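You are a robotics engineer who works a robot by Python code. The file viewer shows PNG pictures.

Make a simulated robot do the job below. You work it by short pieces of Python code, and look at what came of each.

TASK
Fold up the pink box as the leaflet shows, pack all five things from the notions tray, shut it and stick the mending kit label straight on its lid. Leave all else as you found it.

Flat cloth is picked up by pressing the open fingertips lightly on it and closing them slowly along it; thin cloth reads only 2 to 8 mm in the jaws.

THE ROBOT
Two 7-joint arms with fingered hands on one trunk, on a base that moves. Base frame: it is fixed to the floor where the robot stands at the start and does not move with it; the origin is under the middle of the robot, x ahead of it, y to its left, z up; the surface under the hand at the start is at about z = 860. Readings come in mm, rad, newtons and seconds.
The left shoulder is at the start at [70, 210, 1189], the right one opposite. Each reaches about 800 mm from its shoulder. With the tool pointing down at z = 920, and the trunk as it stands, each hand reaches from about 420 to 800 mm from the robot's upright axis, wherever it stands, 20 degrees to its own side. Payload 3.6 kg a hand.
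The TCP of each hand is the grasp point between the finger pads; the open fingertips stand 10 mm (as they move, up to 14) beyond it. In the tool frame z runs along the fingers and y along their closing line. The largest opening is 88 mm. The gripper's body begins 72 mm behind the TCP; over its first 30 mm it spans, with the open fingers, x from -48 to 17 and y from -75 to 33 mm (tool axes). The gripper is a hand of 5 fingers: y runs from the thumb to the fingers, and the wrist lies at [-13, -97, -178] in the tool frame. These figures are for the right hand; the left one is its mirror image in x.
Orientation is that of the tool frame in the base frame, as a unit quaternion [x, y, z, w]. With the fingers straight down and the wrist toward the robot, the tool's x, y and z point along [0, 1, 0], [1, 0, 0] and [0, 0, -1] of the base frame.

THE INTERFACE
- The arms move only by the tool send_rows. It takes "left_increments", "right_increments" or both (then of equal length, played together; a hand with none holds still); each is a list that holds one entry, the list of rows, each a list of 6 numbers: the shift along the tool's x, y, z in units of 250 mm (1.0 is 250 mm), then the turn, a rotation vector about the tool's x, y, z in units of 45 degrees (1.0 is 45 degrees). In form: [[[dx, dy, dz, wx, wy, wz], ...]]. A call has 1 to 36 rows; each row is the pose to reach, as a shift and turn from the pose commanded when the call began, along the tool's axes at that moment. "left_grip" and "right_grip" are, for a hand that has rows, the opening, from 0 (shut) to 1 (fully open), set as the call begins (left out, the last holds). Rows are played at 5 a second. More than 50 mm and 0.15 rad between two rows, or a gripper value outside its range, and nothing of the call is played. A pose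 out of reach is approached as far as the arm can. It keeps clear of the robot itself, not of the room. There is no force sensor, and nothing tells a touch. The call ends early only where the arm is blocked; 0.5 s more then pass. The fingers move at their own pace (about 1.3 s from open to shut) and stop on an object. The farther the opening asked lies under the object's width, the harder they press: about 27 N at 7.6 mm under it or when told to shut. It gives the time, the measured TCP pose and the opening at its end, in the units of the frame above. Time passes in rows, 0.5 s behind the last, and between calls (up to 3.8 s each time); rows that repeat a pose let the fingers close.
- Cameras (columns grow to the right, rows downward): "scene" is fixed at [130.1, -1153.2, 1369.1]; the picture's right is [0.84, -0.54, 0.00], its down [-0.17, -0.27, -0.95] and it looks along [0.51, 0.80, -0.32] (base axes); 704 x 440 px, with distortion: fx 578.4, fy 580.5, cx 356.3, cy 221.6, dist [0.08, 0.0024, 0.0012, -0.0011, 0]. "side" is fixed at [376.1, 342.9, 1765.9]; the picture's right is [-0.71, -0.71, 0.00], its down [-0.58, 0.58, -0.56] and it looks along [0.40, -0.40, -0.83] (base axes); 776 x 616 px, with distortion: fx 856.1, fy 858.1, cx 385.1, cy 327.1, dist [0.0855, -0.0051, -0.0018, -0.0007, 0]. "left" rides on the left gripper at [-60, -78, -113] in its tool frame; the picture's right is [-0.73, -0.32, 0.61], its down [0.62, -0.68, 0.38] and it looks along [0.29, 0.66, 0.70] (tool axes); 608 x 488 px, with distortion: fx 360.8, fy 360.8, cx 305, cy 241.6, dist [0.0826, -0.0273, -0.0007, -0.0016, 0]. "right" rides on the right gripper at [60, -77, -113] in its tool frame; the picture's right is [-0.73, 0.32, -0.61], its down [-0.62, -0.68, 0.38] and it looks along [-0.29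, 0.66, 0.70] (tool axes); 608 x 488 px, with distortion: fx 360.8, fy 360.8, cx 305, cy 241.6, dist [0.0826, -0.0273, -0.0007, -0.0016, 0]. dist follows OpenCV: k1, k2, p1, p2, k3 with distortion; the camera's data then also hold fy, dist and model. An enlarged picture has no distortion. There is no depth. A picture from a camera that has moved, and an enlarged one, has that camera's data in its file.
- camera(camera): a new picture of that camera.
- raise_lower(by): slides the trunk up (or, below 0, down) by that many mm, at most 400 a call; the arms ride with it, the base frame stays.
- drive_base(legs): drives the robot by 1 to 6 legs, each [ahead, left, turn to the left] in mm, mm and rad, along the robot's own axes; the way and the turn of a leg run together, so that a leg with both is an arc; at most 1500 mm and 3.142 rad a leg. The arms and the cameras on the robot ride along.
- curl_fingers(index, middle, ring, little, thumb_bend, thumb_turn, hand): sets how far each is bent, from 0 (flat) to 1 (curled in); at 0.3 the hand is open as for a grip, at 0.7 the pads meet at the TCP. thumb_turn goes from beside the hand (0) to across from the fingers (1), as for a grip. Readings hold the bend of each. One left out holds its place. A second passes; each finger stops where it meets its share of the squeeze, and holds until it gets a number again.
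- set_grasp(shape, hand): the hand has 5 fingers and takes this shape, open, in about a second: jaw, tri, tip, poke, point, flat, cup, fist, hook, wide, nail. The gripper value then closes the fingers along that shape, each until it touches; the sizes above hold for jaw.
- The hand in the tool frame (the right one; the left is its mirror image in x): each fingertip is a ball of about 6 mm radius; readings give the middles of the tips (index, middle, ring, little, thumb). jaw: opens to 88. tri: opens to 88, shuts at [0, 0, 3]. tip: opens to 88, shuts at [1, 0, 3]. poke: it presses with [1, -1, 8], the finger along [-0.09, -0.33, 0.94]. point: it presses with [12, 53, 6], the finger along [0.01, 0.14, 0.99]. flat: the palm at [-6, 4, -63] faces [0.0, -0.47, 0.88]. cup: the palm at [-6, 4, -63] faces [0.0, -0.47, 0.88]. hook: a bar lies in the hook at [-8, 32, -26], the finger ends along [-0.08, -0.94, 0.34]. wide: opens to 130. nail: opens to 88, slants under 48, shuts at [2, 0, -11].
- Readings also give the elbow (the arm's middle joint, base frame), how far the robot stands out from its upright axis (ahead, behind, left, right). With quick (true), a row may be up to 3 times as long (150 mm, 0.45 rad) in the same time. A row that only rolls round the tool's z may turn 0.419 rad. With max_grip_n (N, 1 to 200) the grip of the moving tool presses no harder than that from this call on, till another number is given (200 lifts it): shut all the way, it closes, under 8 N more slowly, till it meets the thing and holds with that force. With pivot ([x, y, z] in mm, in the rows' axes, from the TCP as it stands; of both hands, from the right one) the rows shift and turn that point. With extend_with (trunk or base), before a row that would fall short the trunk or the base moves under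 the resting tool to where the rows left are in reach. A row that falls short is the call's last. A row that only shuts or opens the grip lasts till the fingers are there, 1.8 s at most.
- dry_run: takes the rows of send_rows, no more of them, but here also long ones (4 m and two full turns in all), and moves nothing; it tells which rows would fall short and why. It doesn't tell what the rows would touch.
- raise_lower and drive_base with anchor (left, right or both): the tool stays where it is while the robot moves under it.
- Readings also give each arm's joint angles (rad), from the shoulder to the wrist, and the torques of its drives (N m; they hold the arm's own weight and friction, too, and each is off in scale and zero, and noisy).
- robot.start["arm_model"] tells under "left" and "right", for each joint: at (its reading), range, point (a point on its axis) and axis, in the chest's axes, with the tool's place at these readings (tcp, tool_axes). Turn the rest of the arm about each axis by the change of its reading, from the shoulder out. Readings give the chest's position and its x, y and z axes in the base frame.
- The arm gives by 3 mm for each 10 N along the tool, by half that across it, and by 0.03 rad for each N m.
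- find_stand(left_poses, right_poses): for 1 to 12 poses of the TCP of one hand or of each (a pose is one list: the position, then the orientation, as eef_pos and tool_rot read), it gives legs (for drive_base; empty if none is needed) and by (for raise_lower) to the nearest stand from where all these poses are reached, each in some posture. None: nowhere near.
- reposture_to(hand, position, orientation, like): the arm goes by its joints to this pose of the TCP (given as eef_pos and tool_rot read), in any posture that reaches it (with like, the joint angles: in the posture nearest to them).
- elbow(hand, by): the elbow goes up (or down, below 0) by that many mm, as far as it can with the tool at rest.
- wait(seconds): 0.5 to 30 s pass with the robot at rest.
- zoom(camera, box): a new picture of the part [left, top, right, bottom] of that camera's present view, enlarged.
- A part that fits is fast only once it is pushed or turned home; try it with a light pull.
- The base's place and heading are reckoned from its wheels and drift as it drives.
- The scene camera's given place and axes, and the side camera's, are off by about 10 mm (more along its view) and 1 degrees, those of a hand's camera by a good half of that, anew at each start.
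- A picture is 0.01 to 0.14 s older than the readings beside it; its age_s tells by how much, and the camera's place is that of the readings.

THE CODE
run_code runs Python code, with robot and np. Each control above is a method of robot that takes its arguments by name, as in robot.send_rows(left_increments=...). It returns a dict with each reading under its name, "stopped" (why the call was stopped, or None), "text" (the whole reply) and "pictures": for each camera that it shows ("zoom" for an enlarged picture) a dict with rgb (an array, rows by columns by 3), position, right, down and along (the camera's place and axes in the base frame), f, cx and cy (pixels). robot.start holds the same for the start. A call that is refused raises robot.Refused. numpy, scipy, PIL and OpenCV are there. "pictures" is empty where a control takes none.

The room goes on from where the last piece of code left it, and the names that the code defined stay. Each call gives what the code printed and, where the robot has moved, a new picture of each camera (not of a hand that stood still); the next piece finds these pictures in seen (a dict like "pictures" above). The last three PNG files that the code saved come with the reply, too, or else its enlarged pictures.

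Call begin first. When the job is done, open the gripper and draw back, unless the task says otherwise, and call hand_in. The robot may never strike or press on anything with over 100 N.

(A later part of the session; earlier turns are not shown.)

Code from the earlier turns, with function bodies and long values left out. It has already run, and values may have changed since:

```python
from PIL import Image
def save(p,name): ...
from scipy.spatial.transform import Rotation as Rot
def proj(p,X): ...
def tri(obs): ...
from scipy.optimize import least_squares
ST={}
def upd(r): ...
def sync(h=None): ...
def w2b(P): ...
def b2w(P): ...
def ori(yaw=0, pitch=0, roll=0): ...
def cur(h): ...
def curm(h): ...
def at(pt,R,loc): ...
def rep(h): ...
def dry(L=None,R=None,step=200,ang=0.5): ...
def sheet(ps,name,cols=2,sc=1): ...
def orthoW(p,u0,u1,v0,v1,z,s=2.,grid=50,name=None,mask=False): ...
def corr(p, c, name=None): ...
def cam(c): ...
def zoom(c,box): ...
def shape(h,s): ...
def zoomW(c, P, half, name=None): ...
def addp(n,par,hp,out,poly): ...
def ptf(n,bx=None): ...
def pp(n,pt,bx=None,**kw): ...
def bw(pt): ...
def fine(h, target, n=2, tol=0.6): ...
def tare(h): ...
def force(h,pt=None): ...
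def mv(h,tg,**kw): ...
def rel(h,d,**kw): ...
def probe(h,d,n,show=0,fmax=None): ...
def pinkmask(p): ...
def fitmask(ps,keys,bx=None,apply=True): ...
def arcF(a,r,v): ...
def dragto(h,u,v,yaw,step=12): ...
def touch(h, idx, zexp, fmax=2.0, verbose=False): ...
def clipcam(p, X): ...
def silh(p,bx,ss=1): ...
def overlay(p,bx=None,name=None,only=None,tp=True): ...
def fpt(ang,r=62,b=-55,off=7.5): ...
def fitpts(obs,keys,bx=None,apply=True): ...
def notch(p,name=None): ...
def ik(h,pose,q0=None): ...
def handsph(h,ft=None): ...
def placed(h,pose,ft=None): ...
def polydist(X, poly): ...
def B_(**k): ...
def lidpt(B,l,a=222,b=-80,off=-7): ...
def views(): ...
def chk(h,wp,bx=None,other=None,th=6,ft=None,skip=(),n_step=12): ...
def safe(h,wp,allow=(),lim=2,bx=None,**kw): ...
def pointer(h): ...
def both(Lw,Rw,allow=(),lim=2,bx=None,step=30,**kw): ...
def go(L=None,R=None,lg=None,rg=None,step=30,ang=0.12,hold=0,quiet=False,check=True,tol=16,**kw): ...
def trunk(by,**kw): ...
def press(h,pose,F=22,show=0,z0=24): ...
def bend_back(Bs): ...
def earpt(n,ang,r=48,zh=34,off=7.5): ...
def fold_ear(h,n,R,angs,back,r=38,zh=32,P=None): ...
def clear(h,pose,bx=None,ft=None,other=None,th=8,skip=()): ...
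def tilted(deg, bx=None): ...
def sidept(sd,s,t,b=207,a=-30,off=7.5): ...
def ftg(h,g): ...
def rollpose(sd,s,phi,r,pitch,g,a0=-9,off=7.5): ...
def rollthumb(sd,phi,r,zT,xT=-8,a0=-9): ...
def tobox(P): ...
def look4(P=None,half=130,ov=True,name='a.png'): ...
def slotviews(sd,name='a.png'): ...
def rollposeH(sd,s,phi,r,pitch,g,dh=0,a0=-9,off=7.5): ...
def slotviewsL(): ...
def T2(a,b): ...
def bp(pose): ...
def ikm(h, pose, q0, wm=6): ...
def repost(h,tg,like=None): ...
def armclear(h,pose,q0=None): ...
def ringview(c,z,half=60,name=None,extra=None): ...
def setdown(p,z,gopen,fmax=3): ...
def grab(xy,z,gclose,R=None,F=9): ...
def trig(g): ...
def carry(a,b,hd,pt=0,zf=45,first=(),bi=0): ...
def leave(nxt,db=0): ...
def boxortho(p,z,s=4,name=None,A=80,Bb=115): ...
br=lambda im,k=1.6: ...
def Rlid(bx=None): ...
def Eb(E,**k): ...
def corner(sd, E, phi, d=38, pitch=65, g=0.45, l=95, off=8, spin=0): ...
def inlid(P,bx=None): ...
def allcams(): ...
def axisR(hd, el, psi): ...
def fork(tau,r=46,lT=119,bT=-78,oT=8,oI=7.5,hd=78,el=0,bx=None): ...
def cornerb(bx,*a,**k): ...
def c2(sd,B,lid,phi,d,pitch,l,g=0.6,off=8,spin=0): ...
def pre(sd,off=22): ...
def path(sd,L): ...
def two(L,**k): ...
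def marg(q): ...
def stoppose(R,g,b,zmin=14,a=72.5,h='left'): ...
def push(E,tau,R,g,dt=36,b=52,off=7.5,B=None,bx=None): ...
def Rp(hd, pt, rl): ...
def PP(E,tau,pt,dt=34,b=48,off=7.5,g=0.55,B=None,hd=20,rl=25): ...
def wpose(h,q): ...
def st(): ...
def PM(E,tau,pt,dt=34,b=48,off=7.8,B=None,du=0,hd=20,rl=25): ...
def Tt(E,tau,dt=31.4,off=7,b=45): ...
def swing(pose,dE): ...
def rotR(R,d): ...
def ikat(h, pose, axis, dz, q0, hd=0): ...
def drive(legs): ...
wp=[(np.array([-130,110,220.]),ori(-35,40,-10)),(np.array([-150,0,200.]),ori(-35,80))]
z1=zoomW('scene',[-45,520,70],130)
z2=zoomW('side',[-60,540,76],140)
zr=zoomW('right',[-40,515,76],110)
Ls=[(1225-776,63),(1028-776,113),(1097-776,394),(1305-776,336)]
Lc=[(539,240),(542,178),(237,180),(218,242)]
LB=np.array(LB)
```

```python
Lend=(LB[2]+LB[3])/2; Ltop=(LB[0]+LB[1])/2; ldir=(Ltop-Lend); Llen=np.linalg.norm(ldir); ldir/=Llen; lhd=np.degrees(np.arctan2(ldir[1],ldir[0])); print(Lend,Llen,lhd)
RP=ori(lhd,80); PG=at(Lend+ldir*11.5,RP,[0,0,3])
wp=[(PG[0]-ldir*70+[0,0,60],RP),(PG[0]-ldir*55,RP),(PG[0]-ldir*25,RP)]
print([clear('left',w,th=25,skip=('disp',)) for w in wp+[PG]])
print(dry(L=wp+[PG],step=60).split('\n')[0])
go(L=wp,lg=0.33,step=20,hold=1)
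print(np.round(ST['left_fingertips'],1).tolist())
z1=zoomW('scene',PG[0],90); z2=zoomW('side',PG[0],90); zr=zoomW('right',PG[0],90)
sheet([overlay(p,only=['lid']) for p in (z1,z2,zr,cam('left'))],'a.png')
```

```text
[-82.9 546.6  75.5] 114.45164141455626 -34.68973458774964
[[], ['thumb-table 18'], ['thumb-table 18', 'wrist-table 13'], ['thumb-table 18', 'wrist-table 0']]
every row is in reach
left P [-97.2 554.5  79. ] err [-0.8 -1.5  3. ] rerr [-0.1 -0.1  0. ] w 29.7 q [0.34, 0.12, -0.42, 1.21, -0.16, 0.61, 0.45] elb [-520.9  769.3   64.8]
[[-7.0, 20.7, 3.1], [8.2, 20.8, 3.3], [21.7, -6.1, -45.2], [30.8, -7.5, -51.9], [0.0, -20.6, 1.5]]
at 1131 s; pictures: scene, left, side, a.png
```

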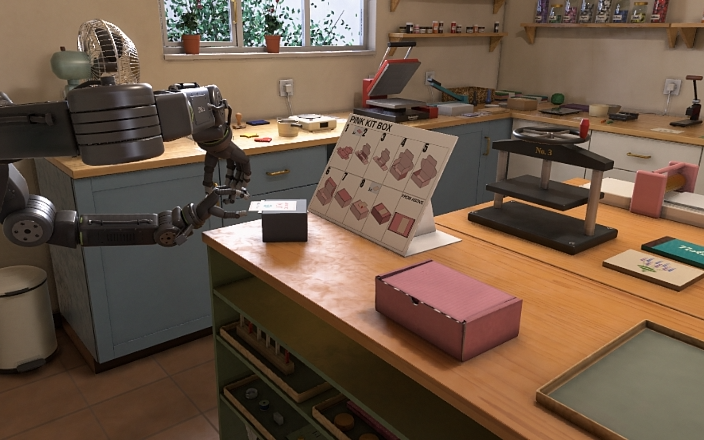

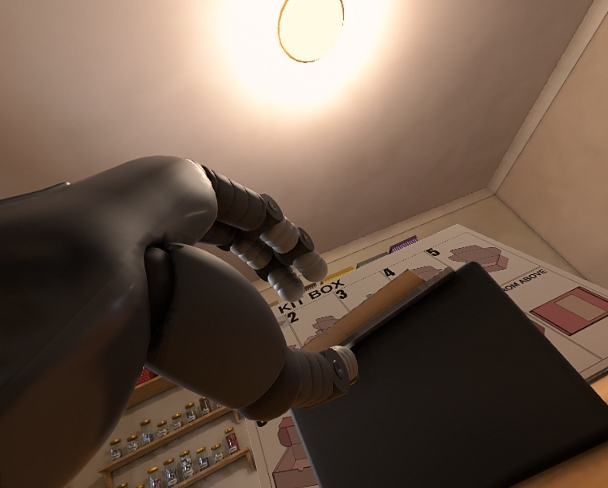

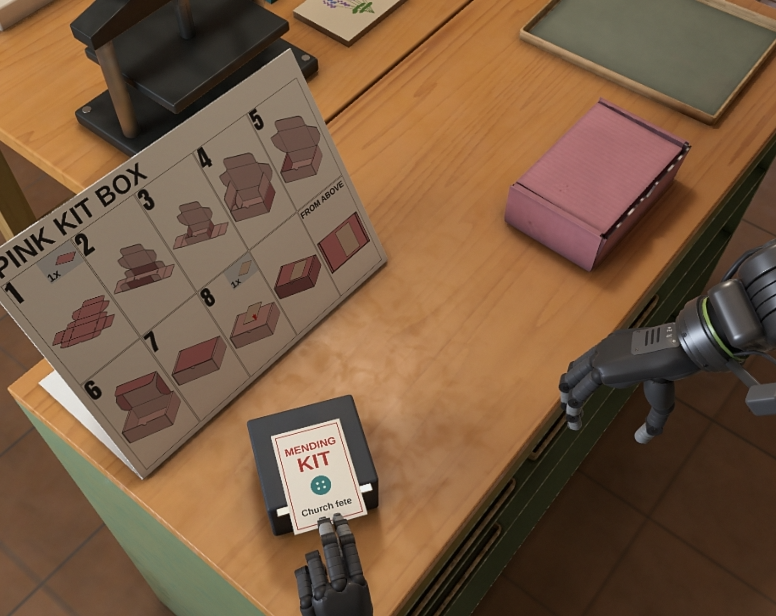

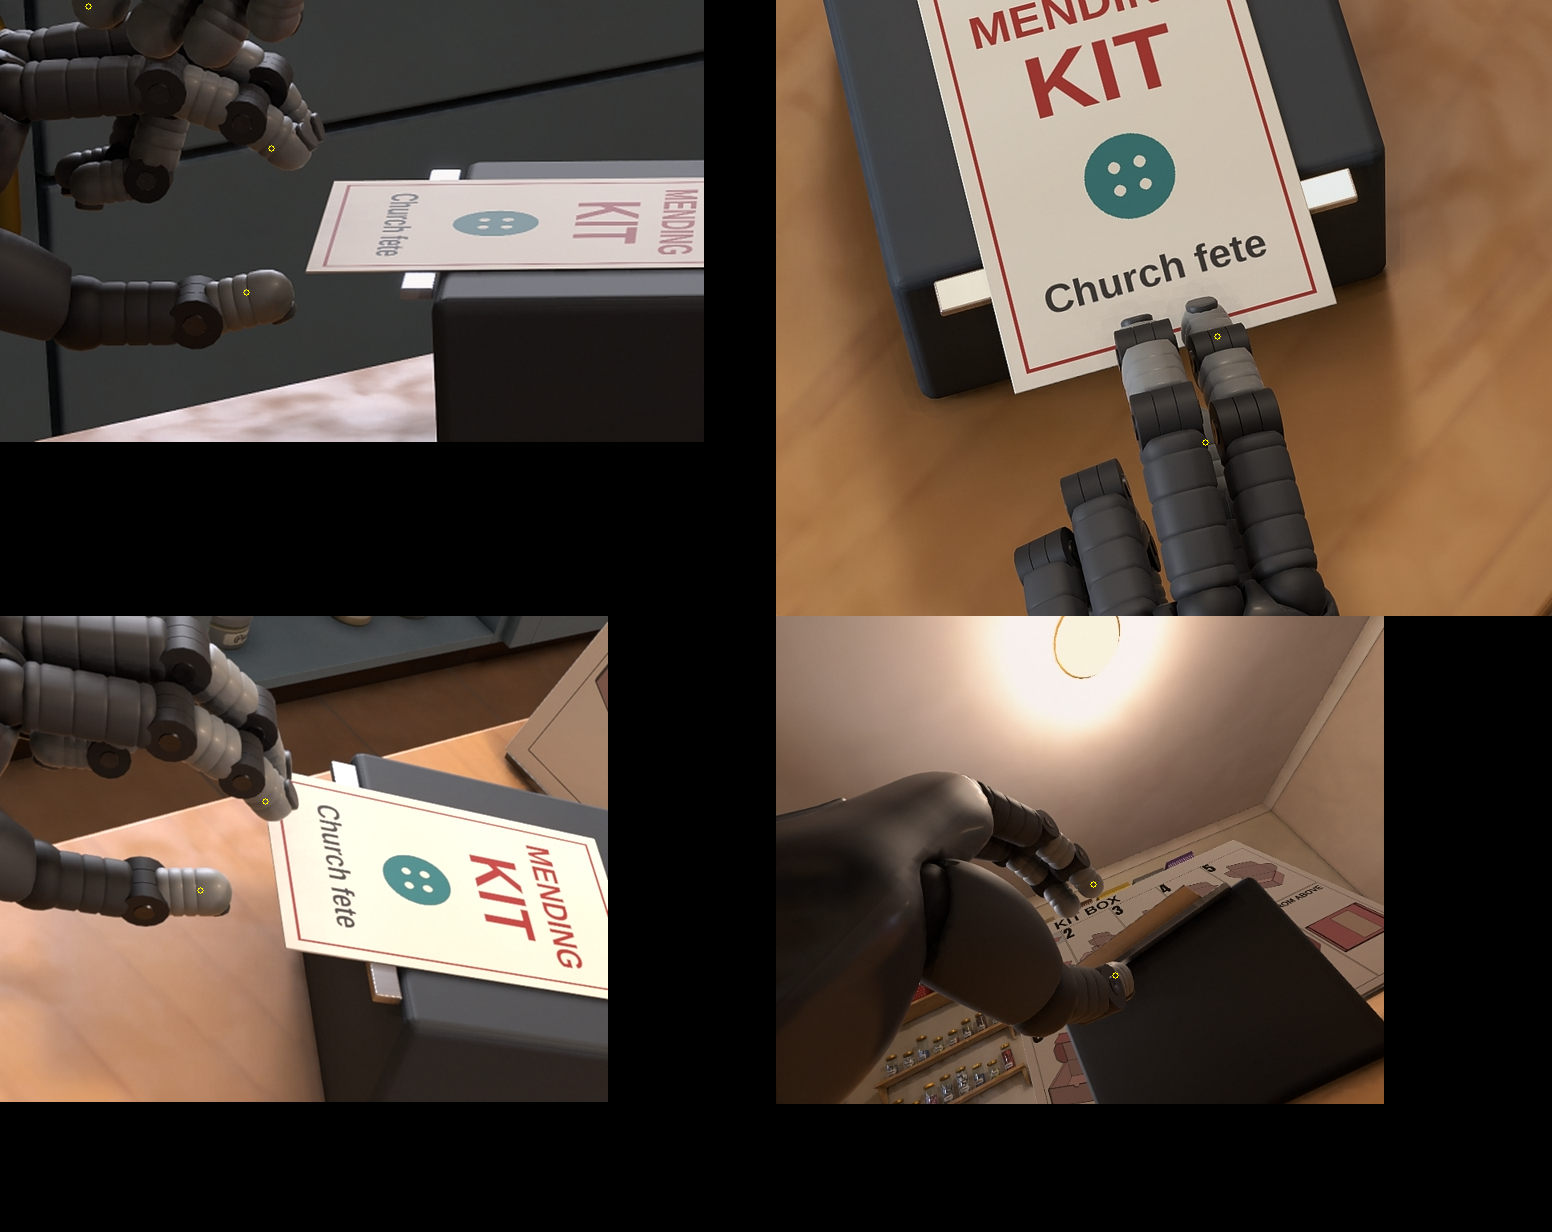

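```python
RP=ori(lhd,76); PG=at(Lend+ldir*9.0+[0,0,-1.0],RP,[0,0,3])
print(clear('left',PG,th=25,skip=('disp',)))
go(L=[(PG[0]-ldir*15,RP),PG],step=6,hold=2)
z1=zoomW('scene',PG[0],70); z2=zoomW('side',PG[0],90); zr=zoomW('right',PG[0],70)
sheet([overlay(p,only=['lid']) for p in (z1,z2,zr,cam('left'))],'a.png')
```

```text
['wrist-table 11']
left P [-77.3 543.6  76.2] err [0.6 0.4 1. ] rerr [-0.2  0.1 -0.1] w 29.7 q [0.41, 0.11, -0.45, 1.17, -0.17, 0.52, 0.48] elb [-504.1  763.8   71.9]
at 1133 s; pictures: scene, left, side, a.png
```

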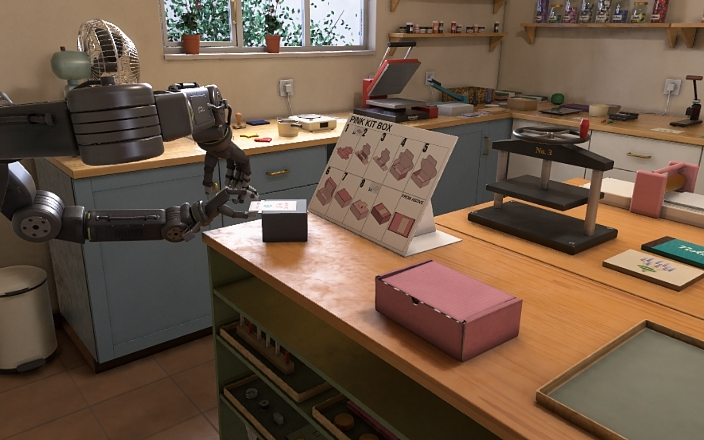

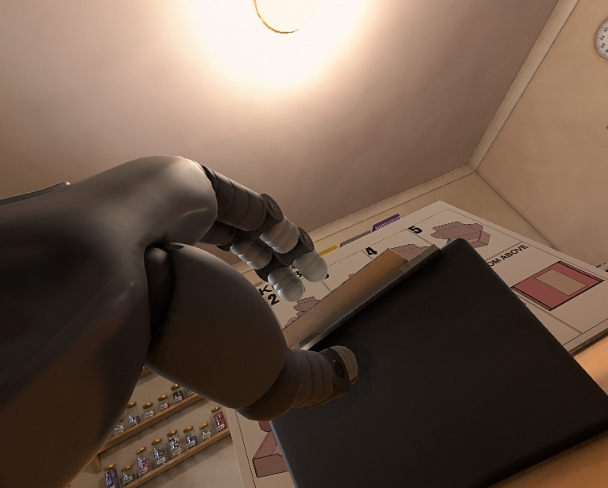

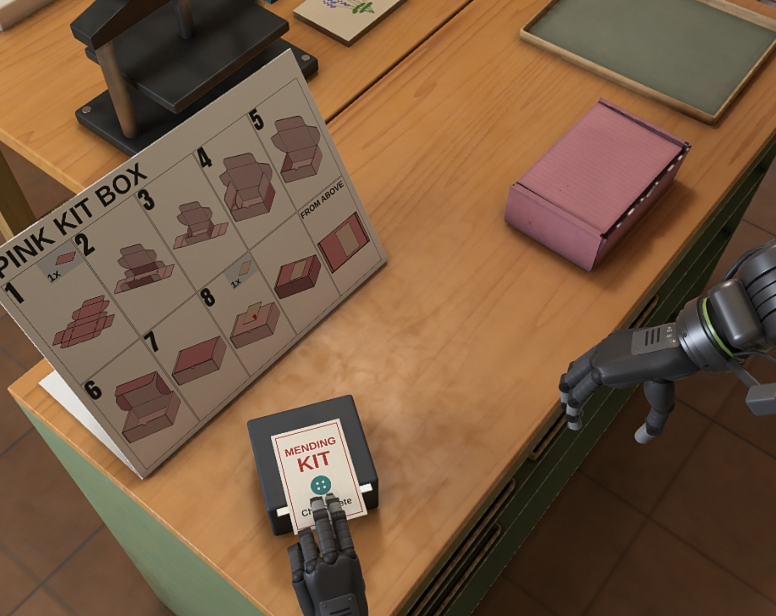

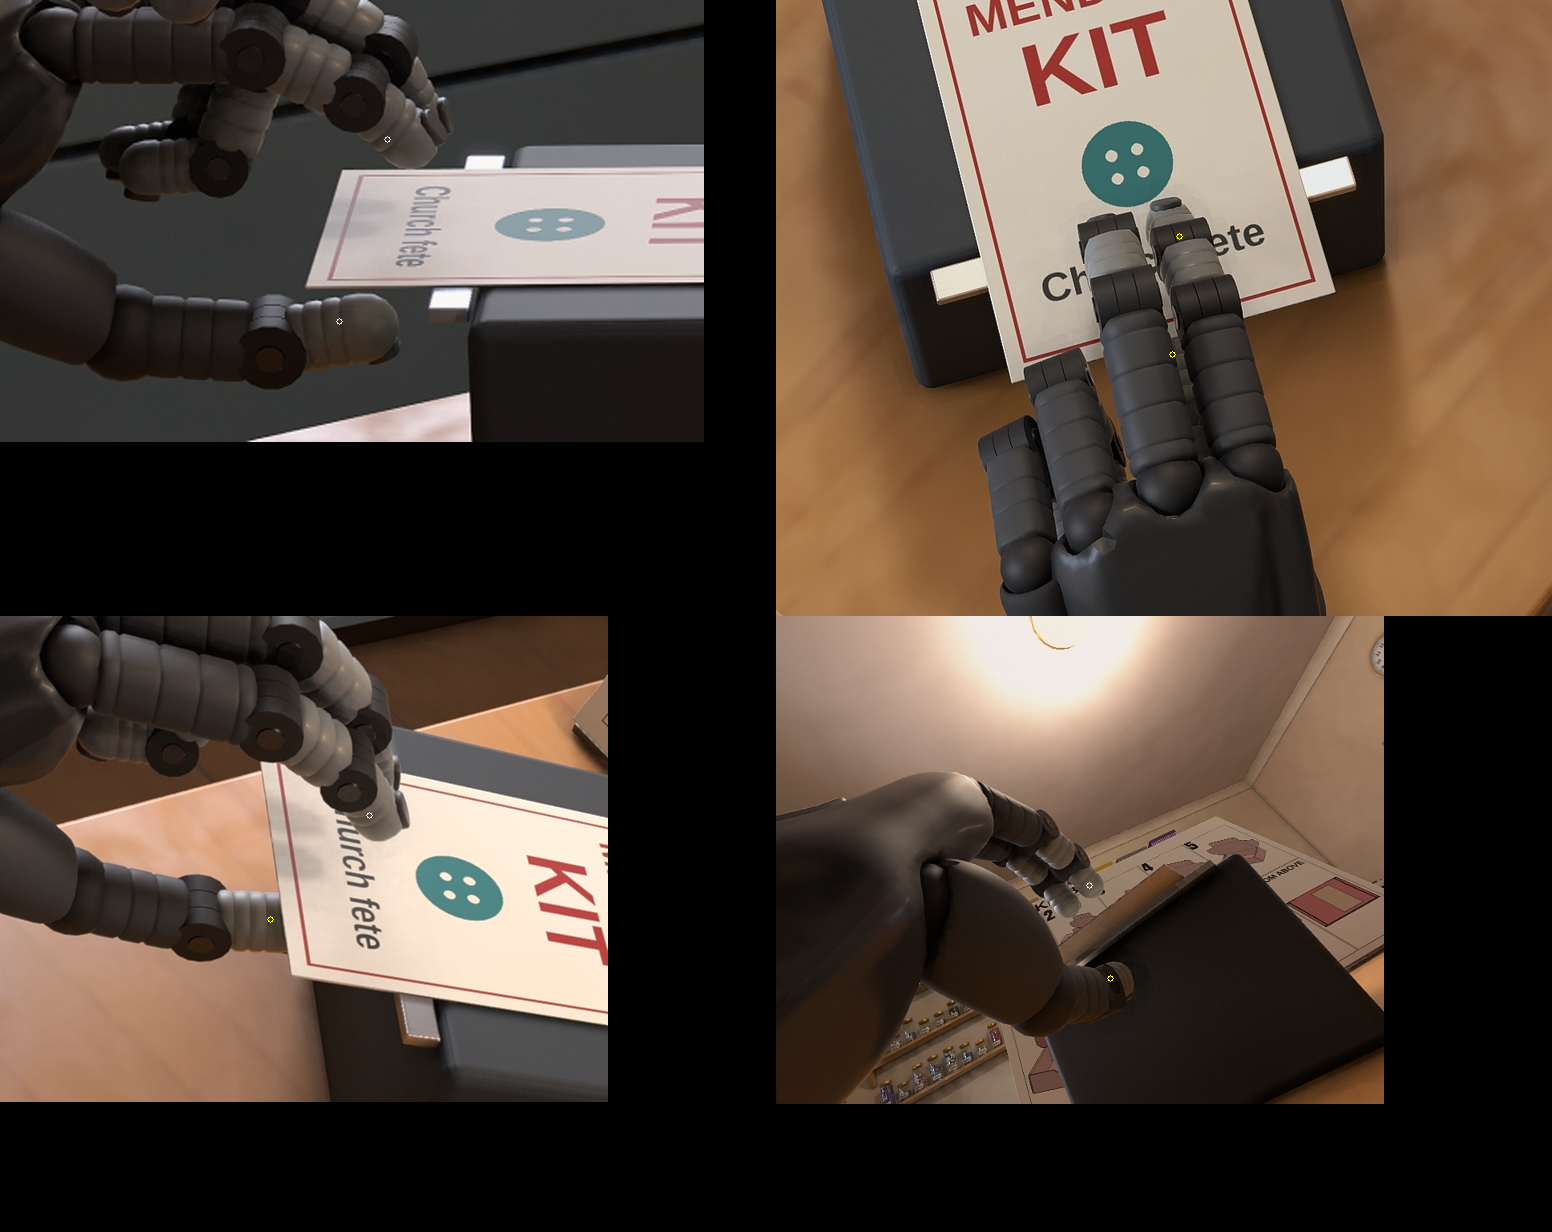

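```python
go(L=[cur('left')],lg=0.09,hold=3,quiet=True)
za=zoomW('scene',PG[0],70)
tare('left')
go(L=[cur('left')],lg=0.0,hold=5)
print(np.round(ST['left_fingertips'],1).tolist(),force('left'))
z1=zoomW('scene',PG[0]+ldir*30,100); z2=zoomW('side',PG[0]+ldir*40,110); zr=zoomW('right',PG[0]+ldir*30,100)
sheet([z1,z2,zr,za],'a.png')
```

```text
left P [-77.8 543.1  75.3] err [ 0.  -0.   0.1] rerr [-0.2 -0.1  0.2] w 0.2 q [0.4, 0.11, -0.45, 1.17, -0.17, 0.52, 0.48] elb [-508.1  764.7   73.3]
[[-6.7, 2.9, 2.7], [6.8, 4.1, 2.8], [21.0, -6.1, -51.1], [29.5, -6.4, -57.0], [-0.1, -4.1, 1.9]] [ 0.5 -0.1  0.9]
at 1136 s; pictures: scene, left, side, a.png
```

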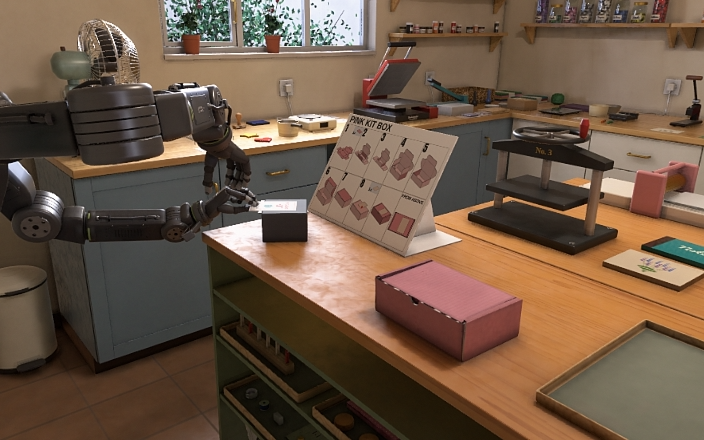

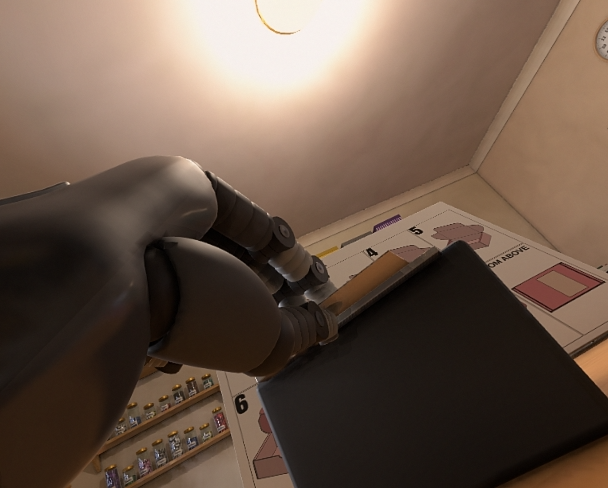

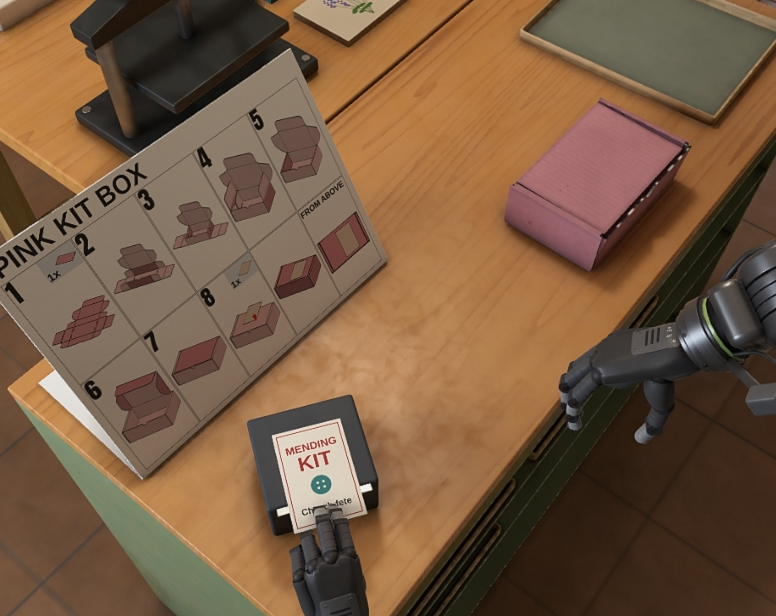

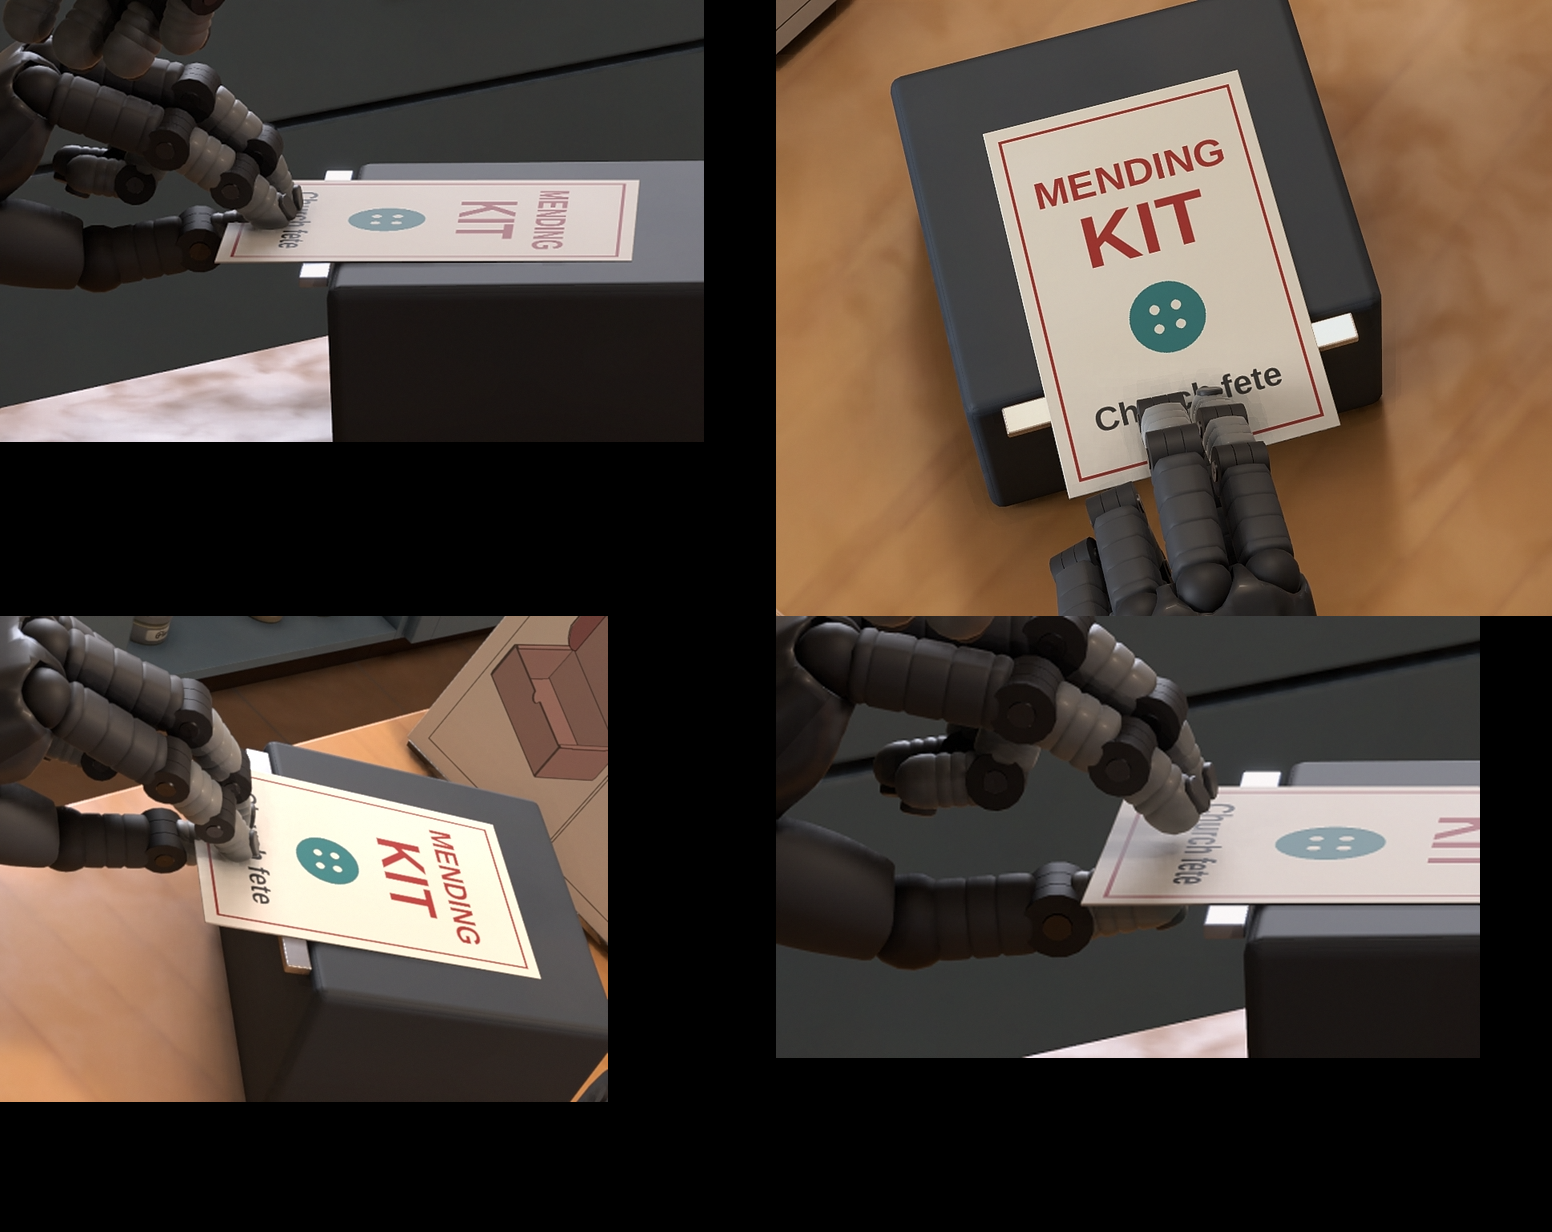

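```python
tare('left')
for k in range(4):
    rel('left',-ldir*2.5+[0,0,2.5],quiet=True,hold=1); f=force('left'); print(f,ST['left_grip_width'])
    if np.linalg.norm(f)>10: break
z1=zoomW('scene',PG[0]+ldir*30,100); z2=zoomW('side',PG[0]+ldir*40,110); zr=zoomW('right',PG[0]+ldir*30,100)
sheet([z1,z2,zr],'a.png')
```

```text
[ 0.9 -0.9  0.3] 0.2
[-0.5  0.7  0.1] 0.2
[ 1.3 -1.1 -0.2] 0.2
[ 1.8 -1.6 -0.3] 0.2
at 1139 s; pictures: scene, left, side, a.png
```

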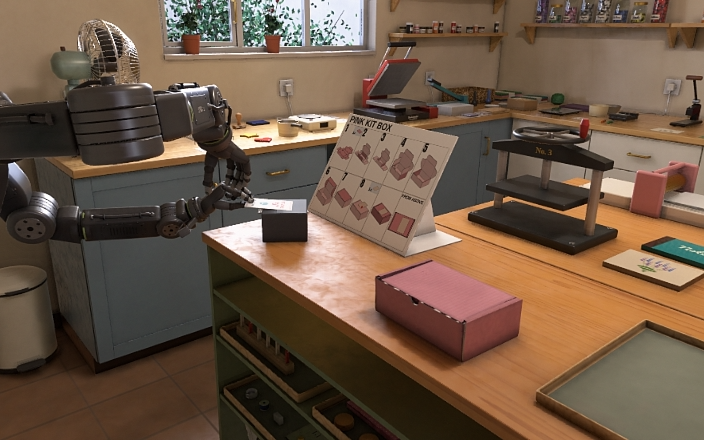

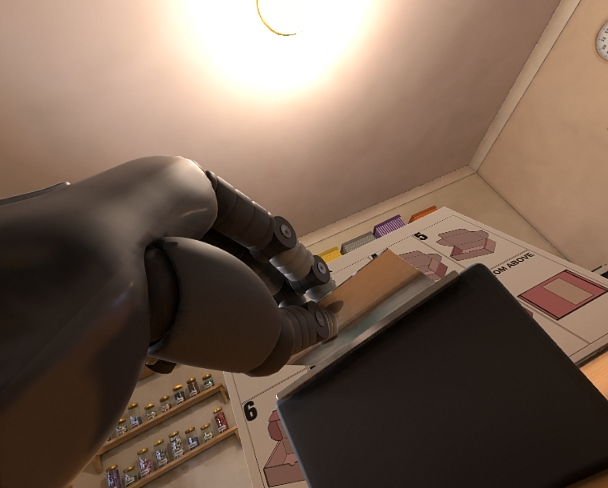

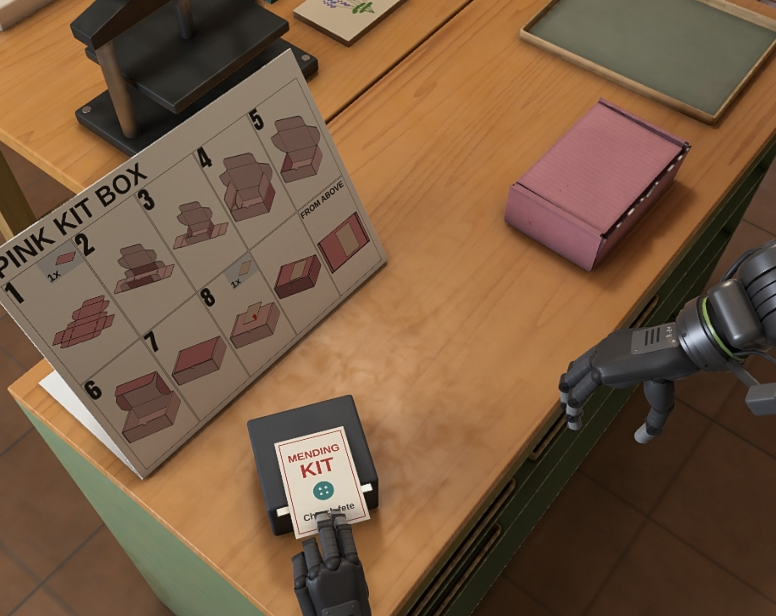

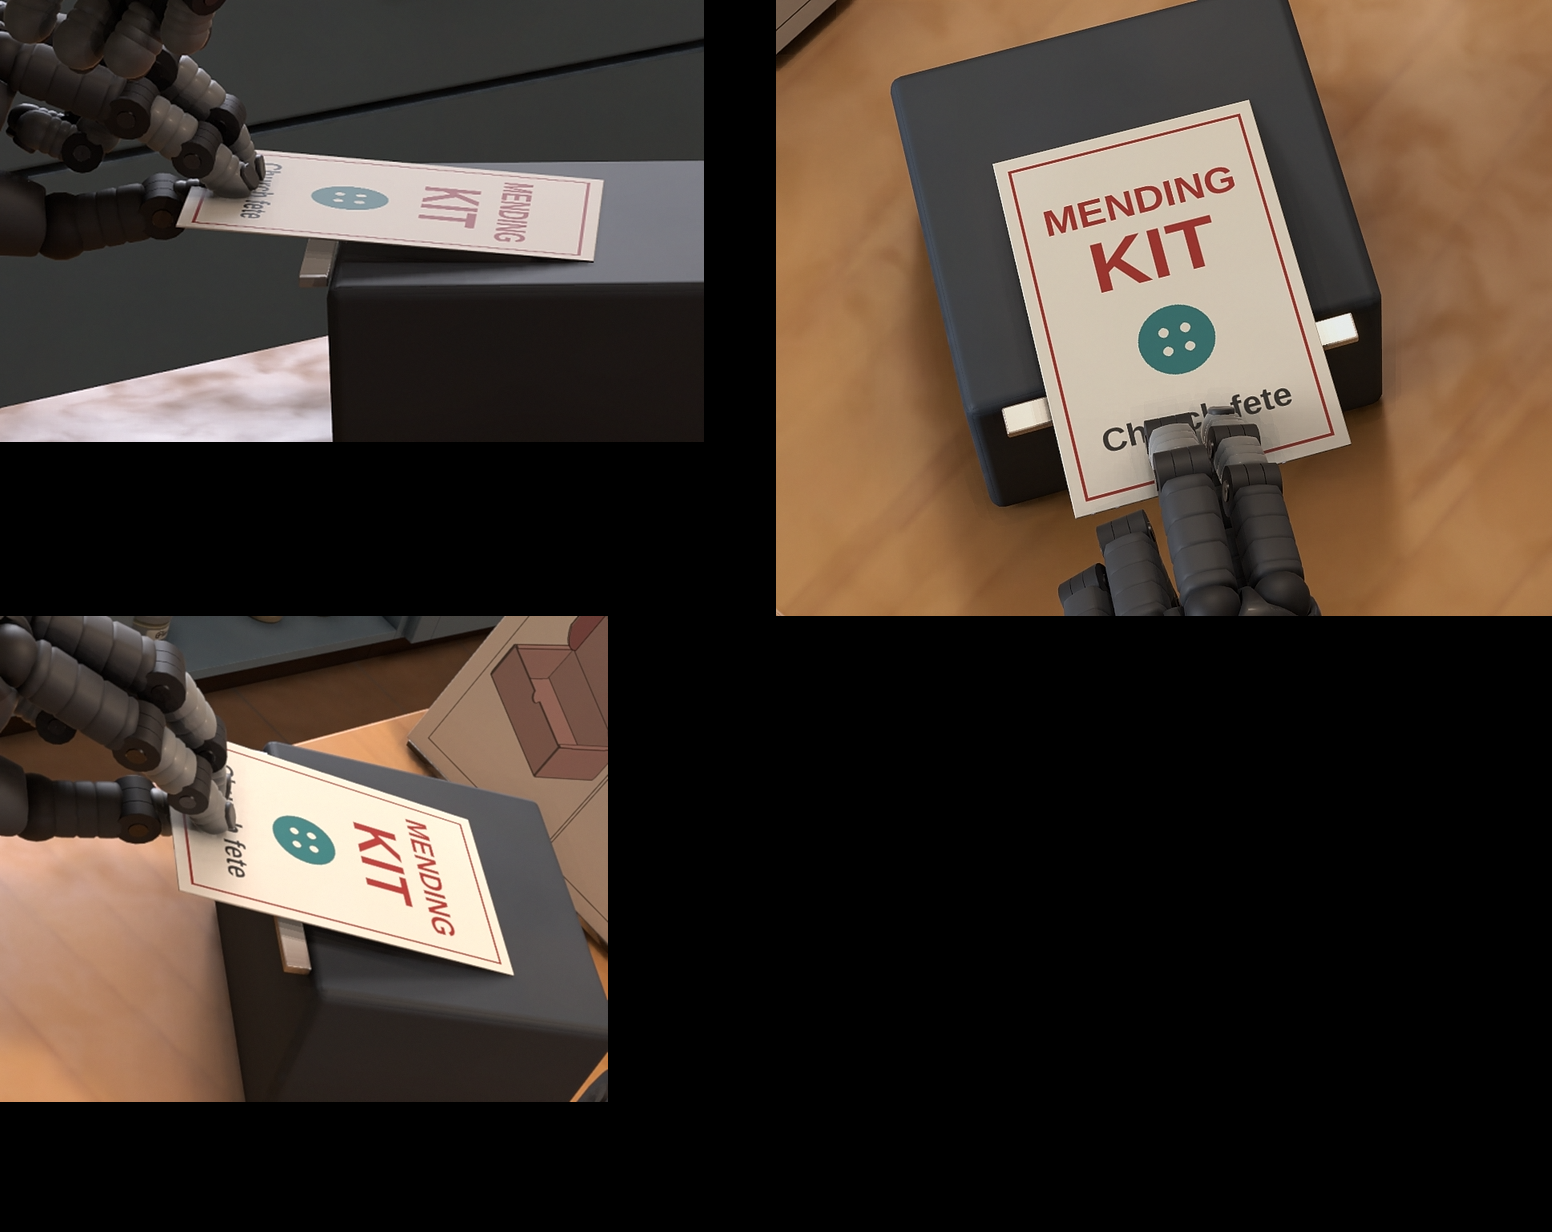

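```python
P,R=cur('left')
go(L=[(P+[0,0,25],R),(P-ldir*15+[0,0,75],R)],step=6,hold=2)
C=curm('left')[0]+ldir*45+[0,0,-10]
z1=zoomW('scene',C,100); z2=zoomW('side',C,110); zr=zoomW('right',C,100)
sheet([z1,z2,zr,cam('left')],'a.png')
```

```text
left P [-99.2 558.2 161.4] err [-0.8  0.8  1.2] rerr [-0.1  0.2 -0.1] w 0.2 q [0.37, 0.25, -0.48, 1.57, -0.14, 0.22, 0.57] elb [-513.5  803.1   75.6]
at 1143 s; pictures: scene, left, side, a.png
```

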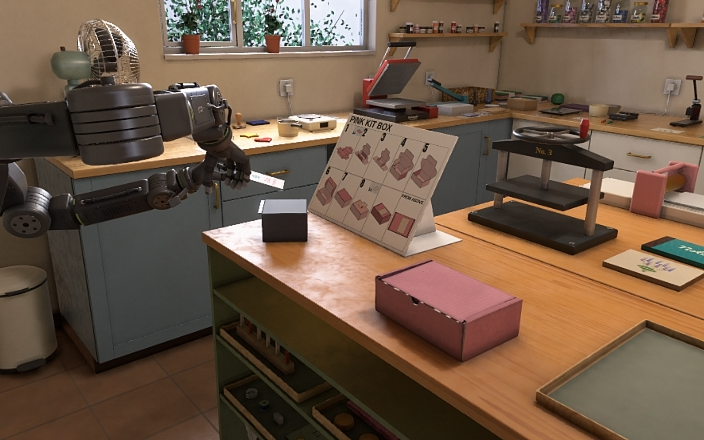

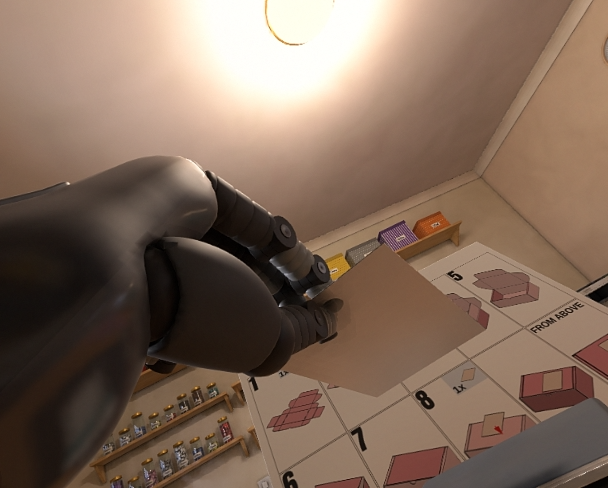

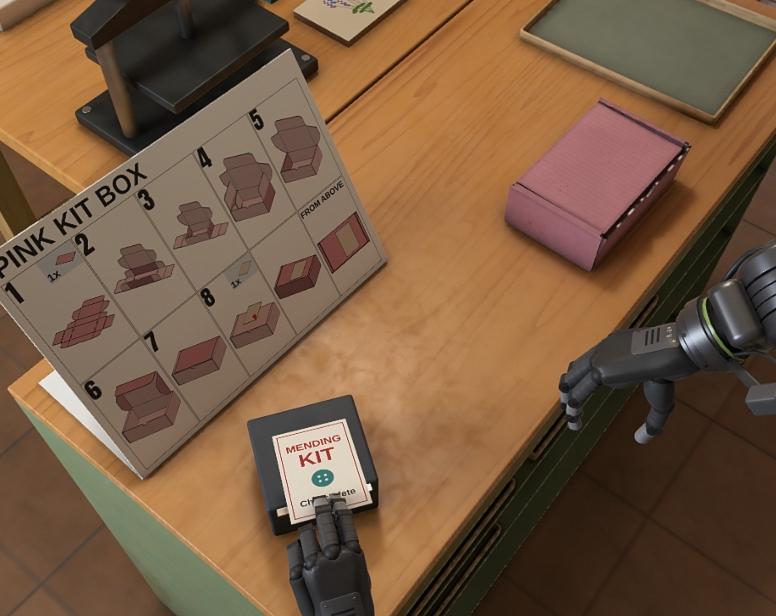

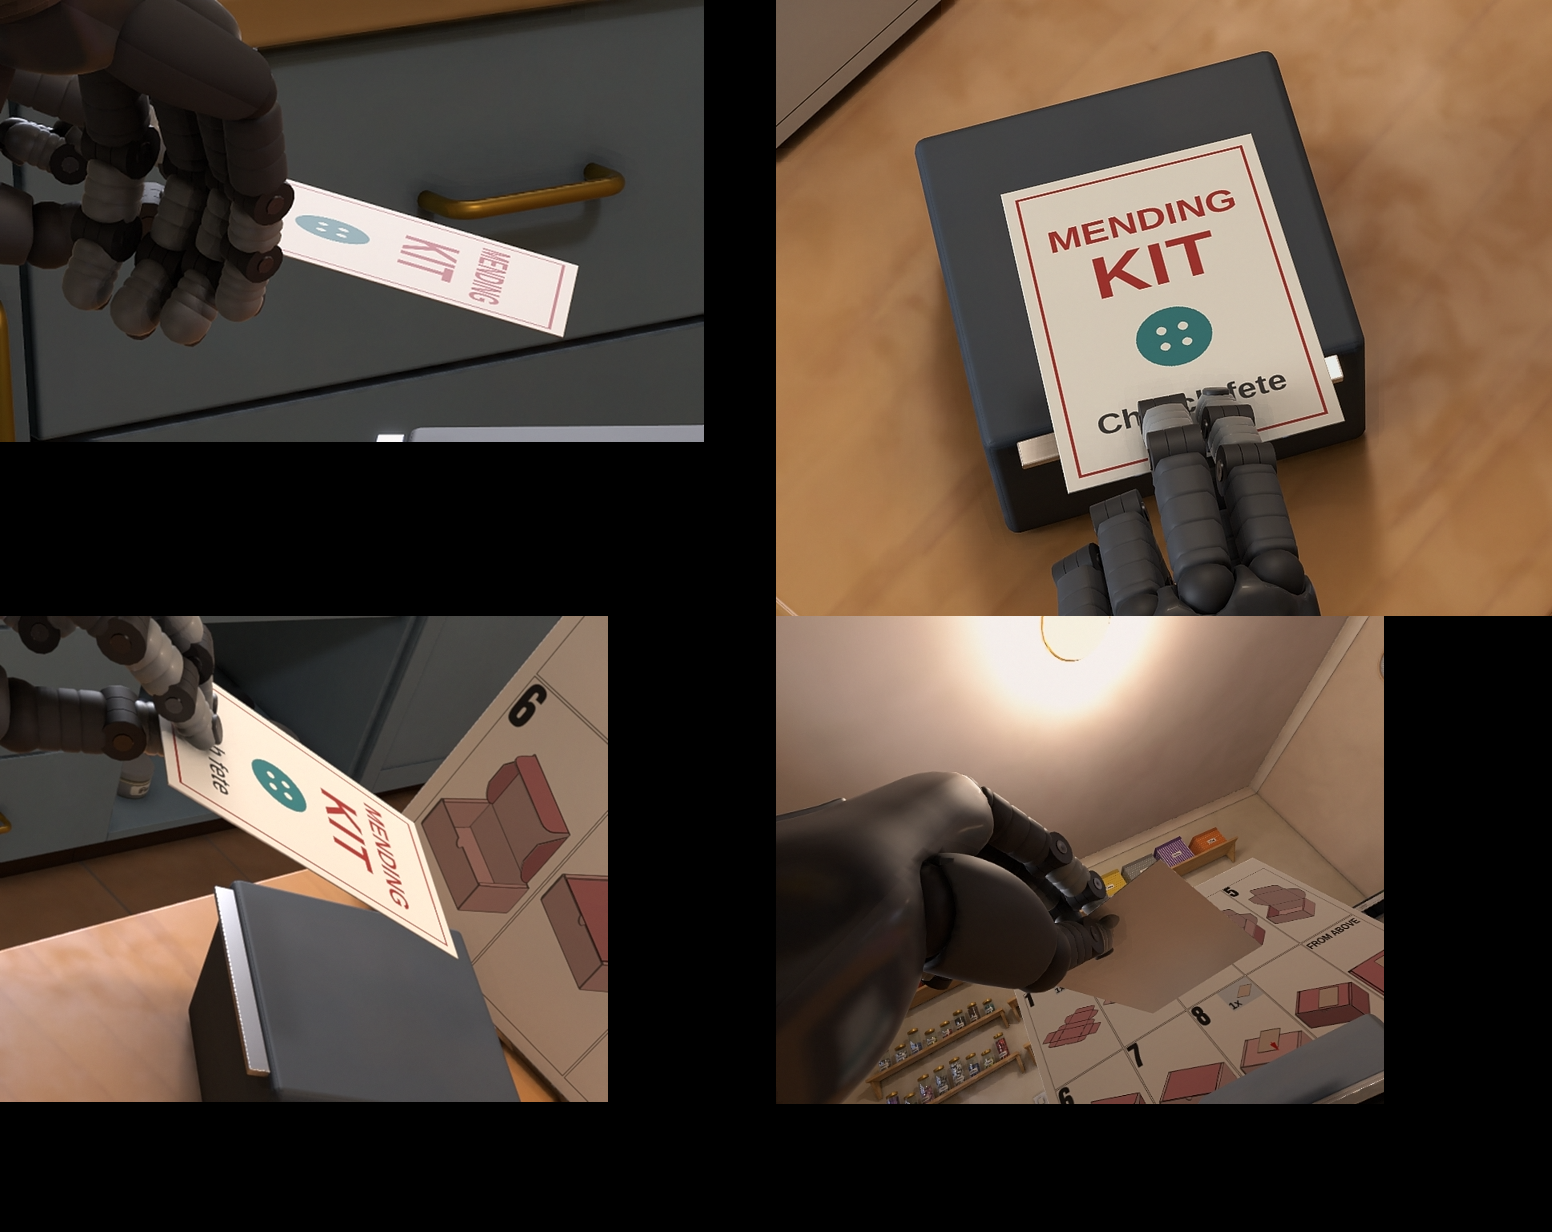

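```python
lf=cam('left')
LW,LL=76.6,114.5
LC=np.array([[LL,-LW/2,0],[LL,LW/2,0],[0,LW/2,0],[0,-LW/2,0]])  # top right, top left, bottom left, bottom right
def labpts(x): return LC@Rot.from_euler('ZYX',x[3:],degrees=True).as_matrix().T+x[:3]
def fitlab(obs,x0):
    def res(x):
        Q=labpts(x); return np.ravel([(proj(p,w2b(Q[i]))[0]-uv)/p['f']*np.dot(w2b(Q[i])-p['position'],p['along']) for p,i,uv in obs])
    s=least_squares(res,x0,loss='soft_l1'); print(np.round(s.x,2).tolist(),np.round(np.linalg.norm(s.fun.reshape(-1,2),axis=1),1).tolist()); return s.x
obs=[(z2,0,(1251-776,134)),(z2,1,(1001-776,194)),(z2,2,(1068-776,493)),(z2,3,(1345-776,421)),(z1,0,(563,337)),(z1,1,(578,266)),
(zr,0,(458,959-616)),(zr,1,(415,822-616)),(zr,3,(169,785-616)),(lf,3,(387,244)),(lf,0,(486,329)),(lf,1,(378,397))]
P,R=curm('left')
x=fitlab(obs,np.r_[P-ldir*10,lhd,16,0])
Rl=Rot.from_euler('ZYX',x[3:],degrees=True).as_matrix()
LT=(R.T@(x[:3]-P),R.T@Rl); print(LT[0]); print(np.round(LT[1],3))
def handfor(x):
    Rl=Rot.from_euler('ZYX',x[3:],degrees=True).as_matrix(); R=Rl@LT[1].T; return (x[:3]-R@LT[0],R)
w=handfor(np.array([-105,548,170,-2,14,0.]))
print(w[0],dry(L=[w],step=60,ang=0.3).split('\n')[0])
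```

```text
[-103.56, 560.87, 164.43, -35.5, 17.15, 0.19] [0.5, 0.5, 0.2, 0.1, 1.1, 1.3, 0.9, 0.8, 1.4, 1.8, 0.9, 0.5]
[-0.3  1.7 -5.7]
[[-0.   1.  -0. ]
 [-0.1  0.   1. ]
 [ 1.   0.   0.1]]
[-99.7 548.1 167.3] every row is in reach
at 1143 s; pictures: scene, side
```

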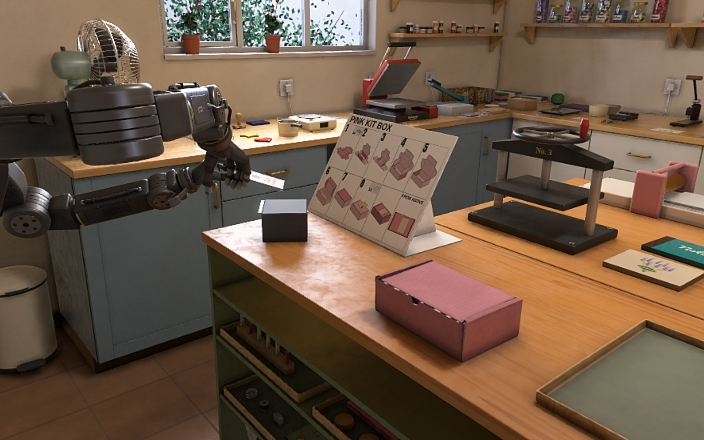

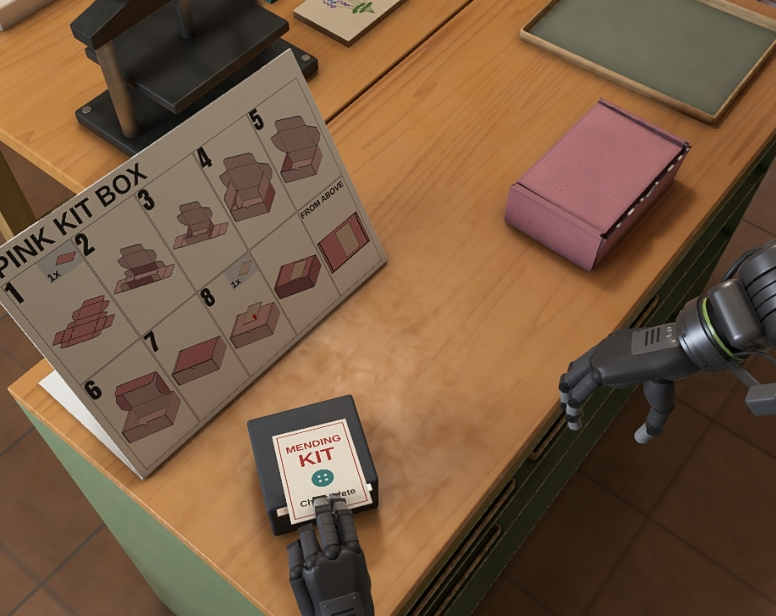

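```python
zs=zoomW('side',bw([0,0,70]),135); zc=zoomW('scene',bw([0,0,55]),150)
sheet([zs,zc],'a.png',sc=1)
Image.fromarray(orthoW(zs,-120,55,-190,55,72.5,s=4.,grid=0)).save('b.png')
```

```text
at 1143 s; pictures: a.png, b.png
```

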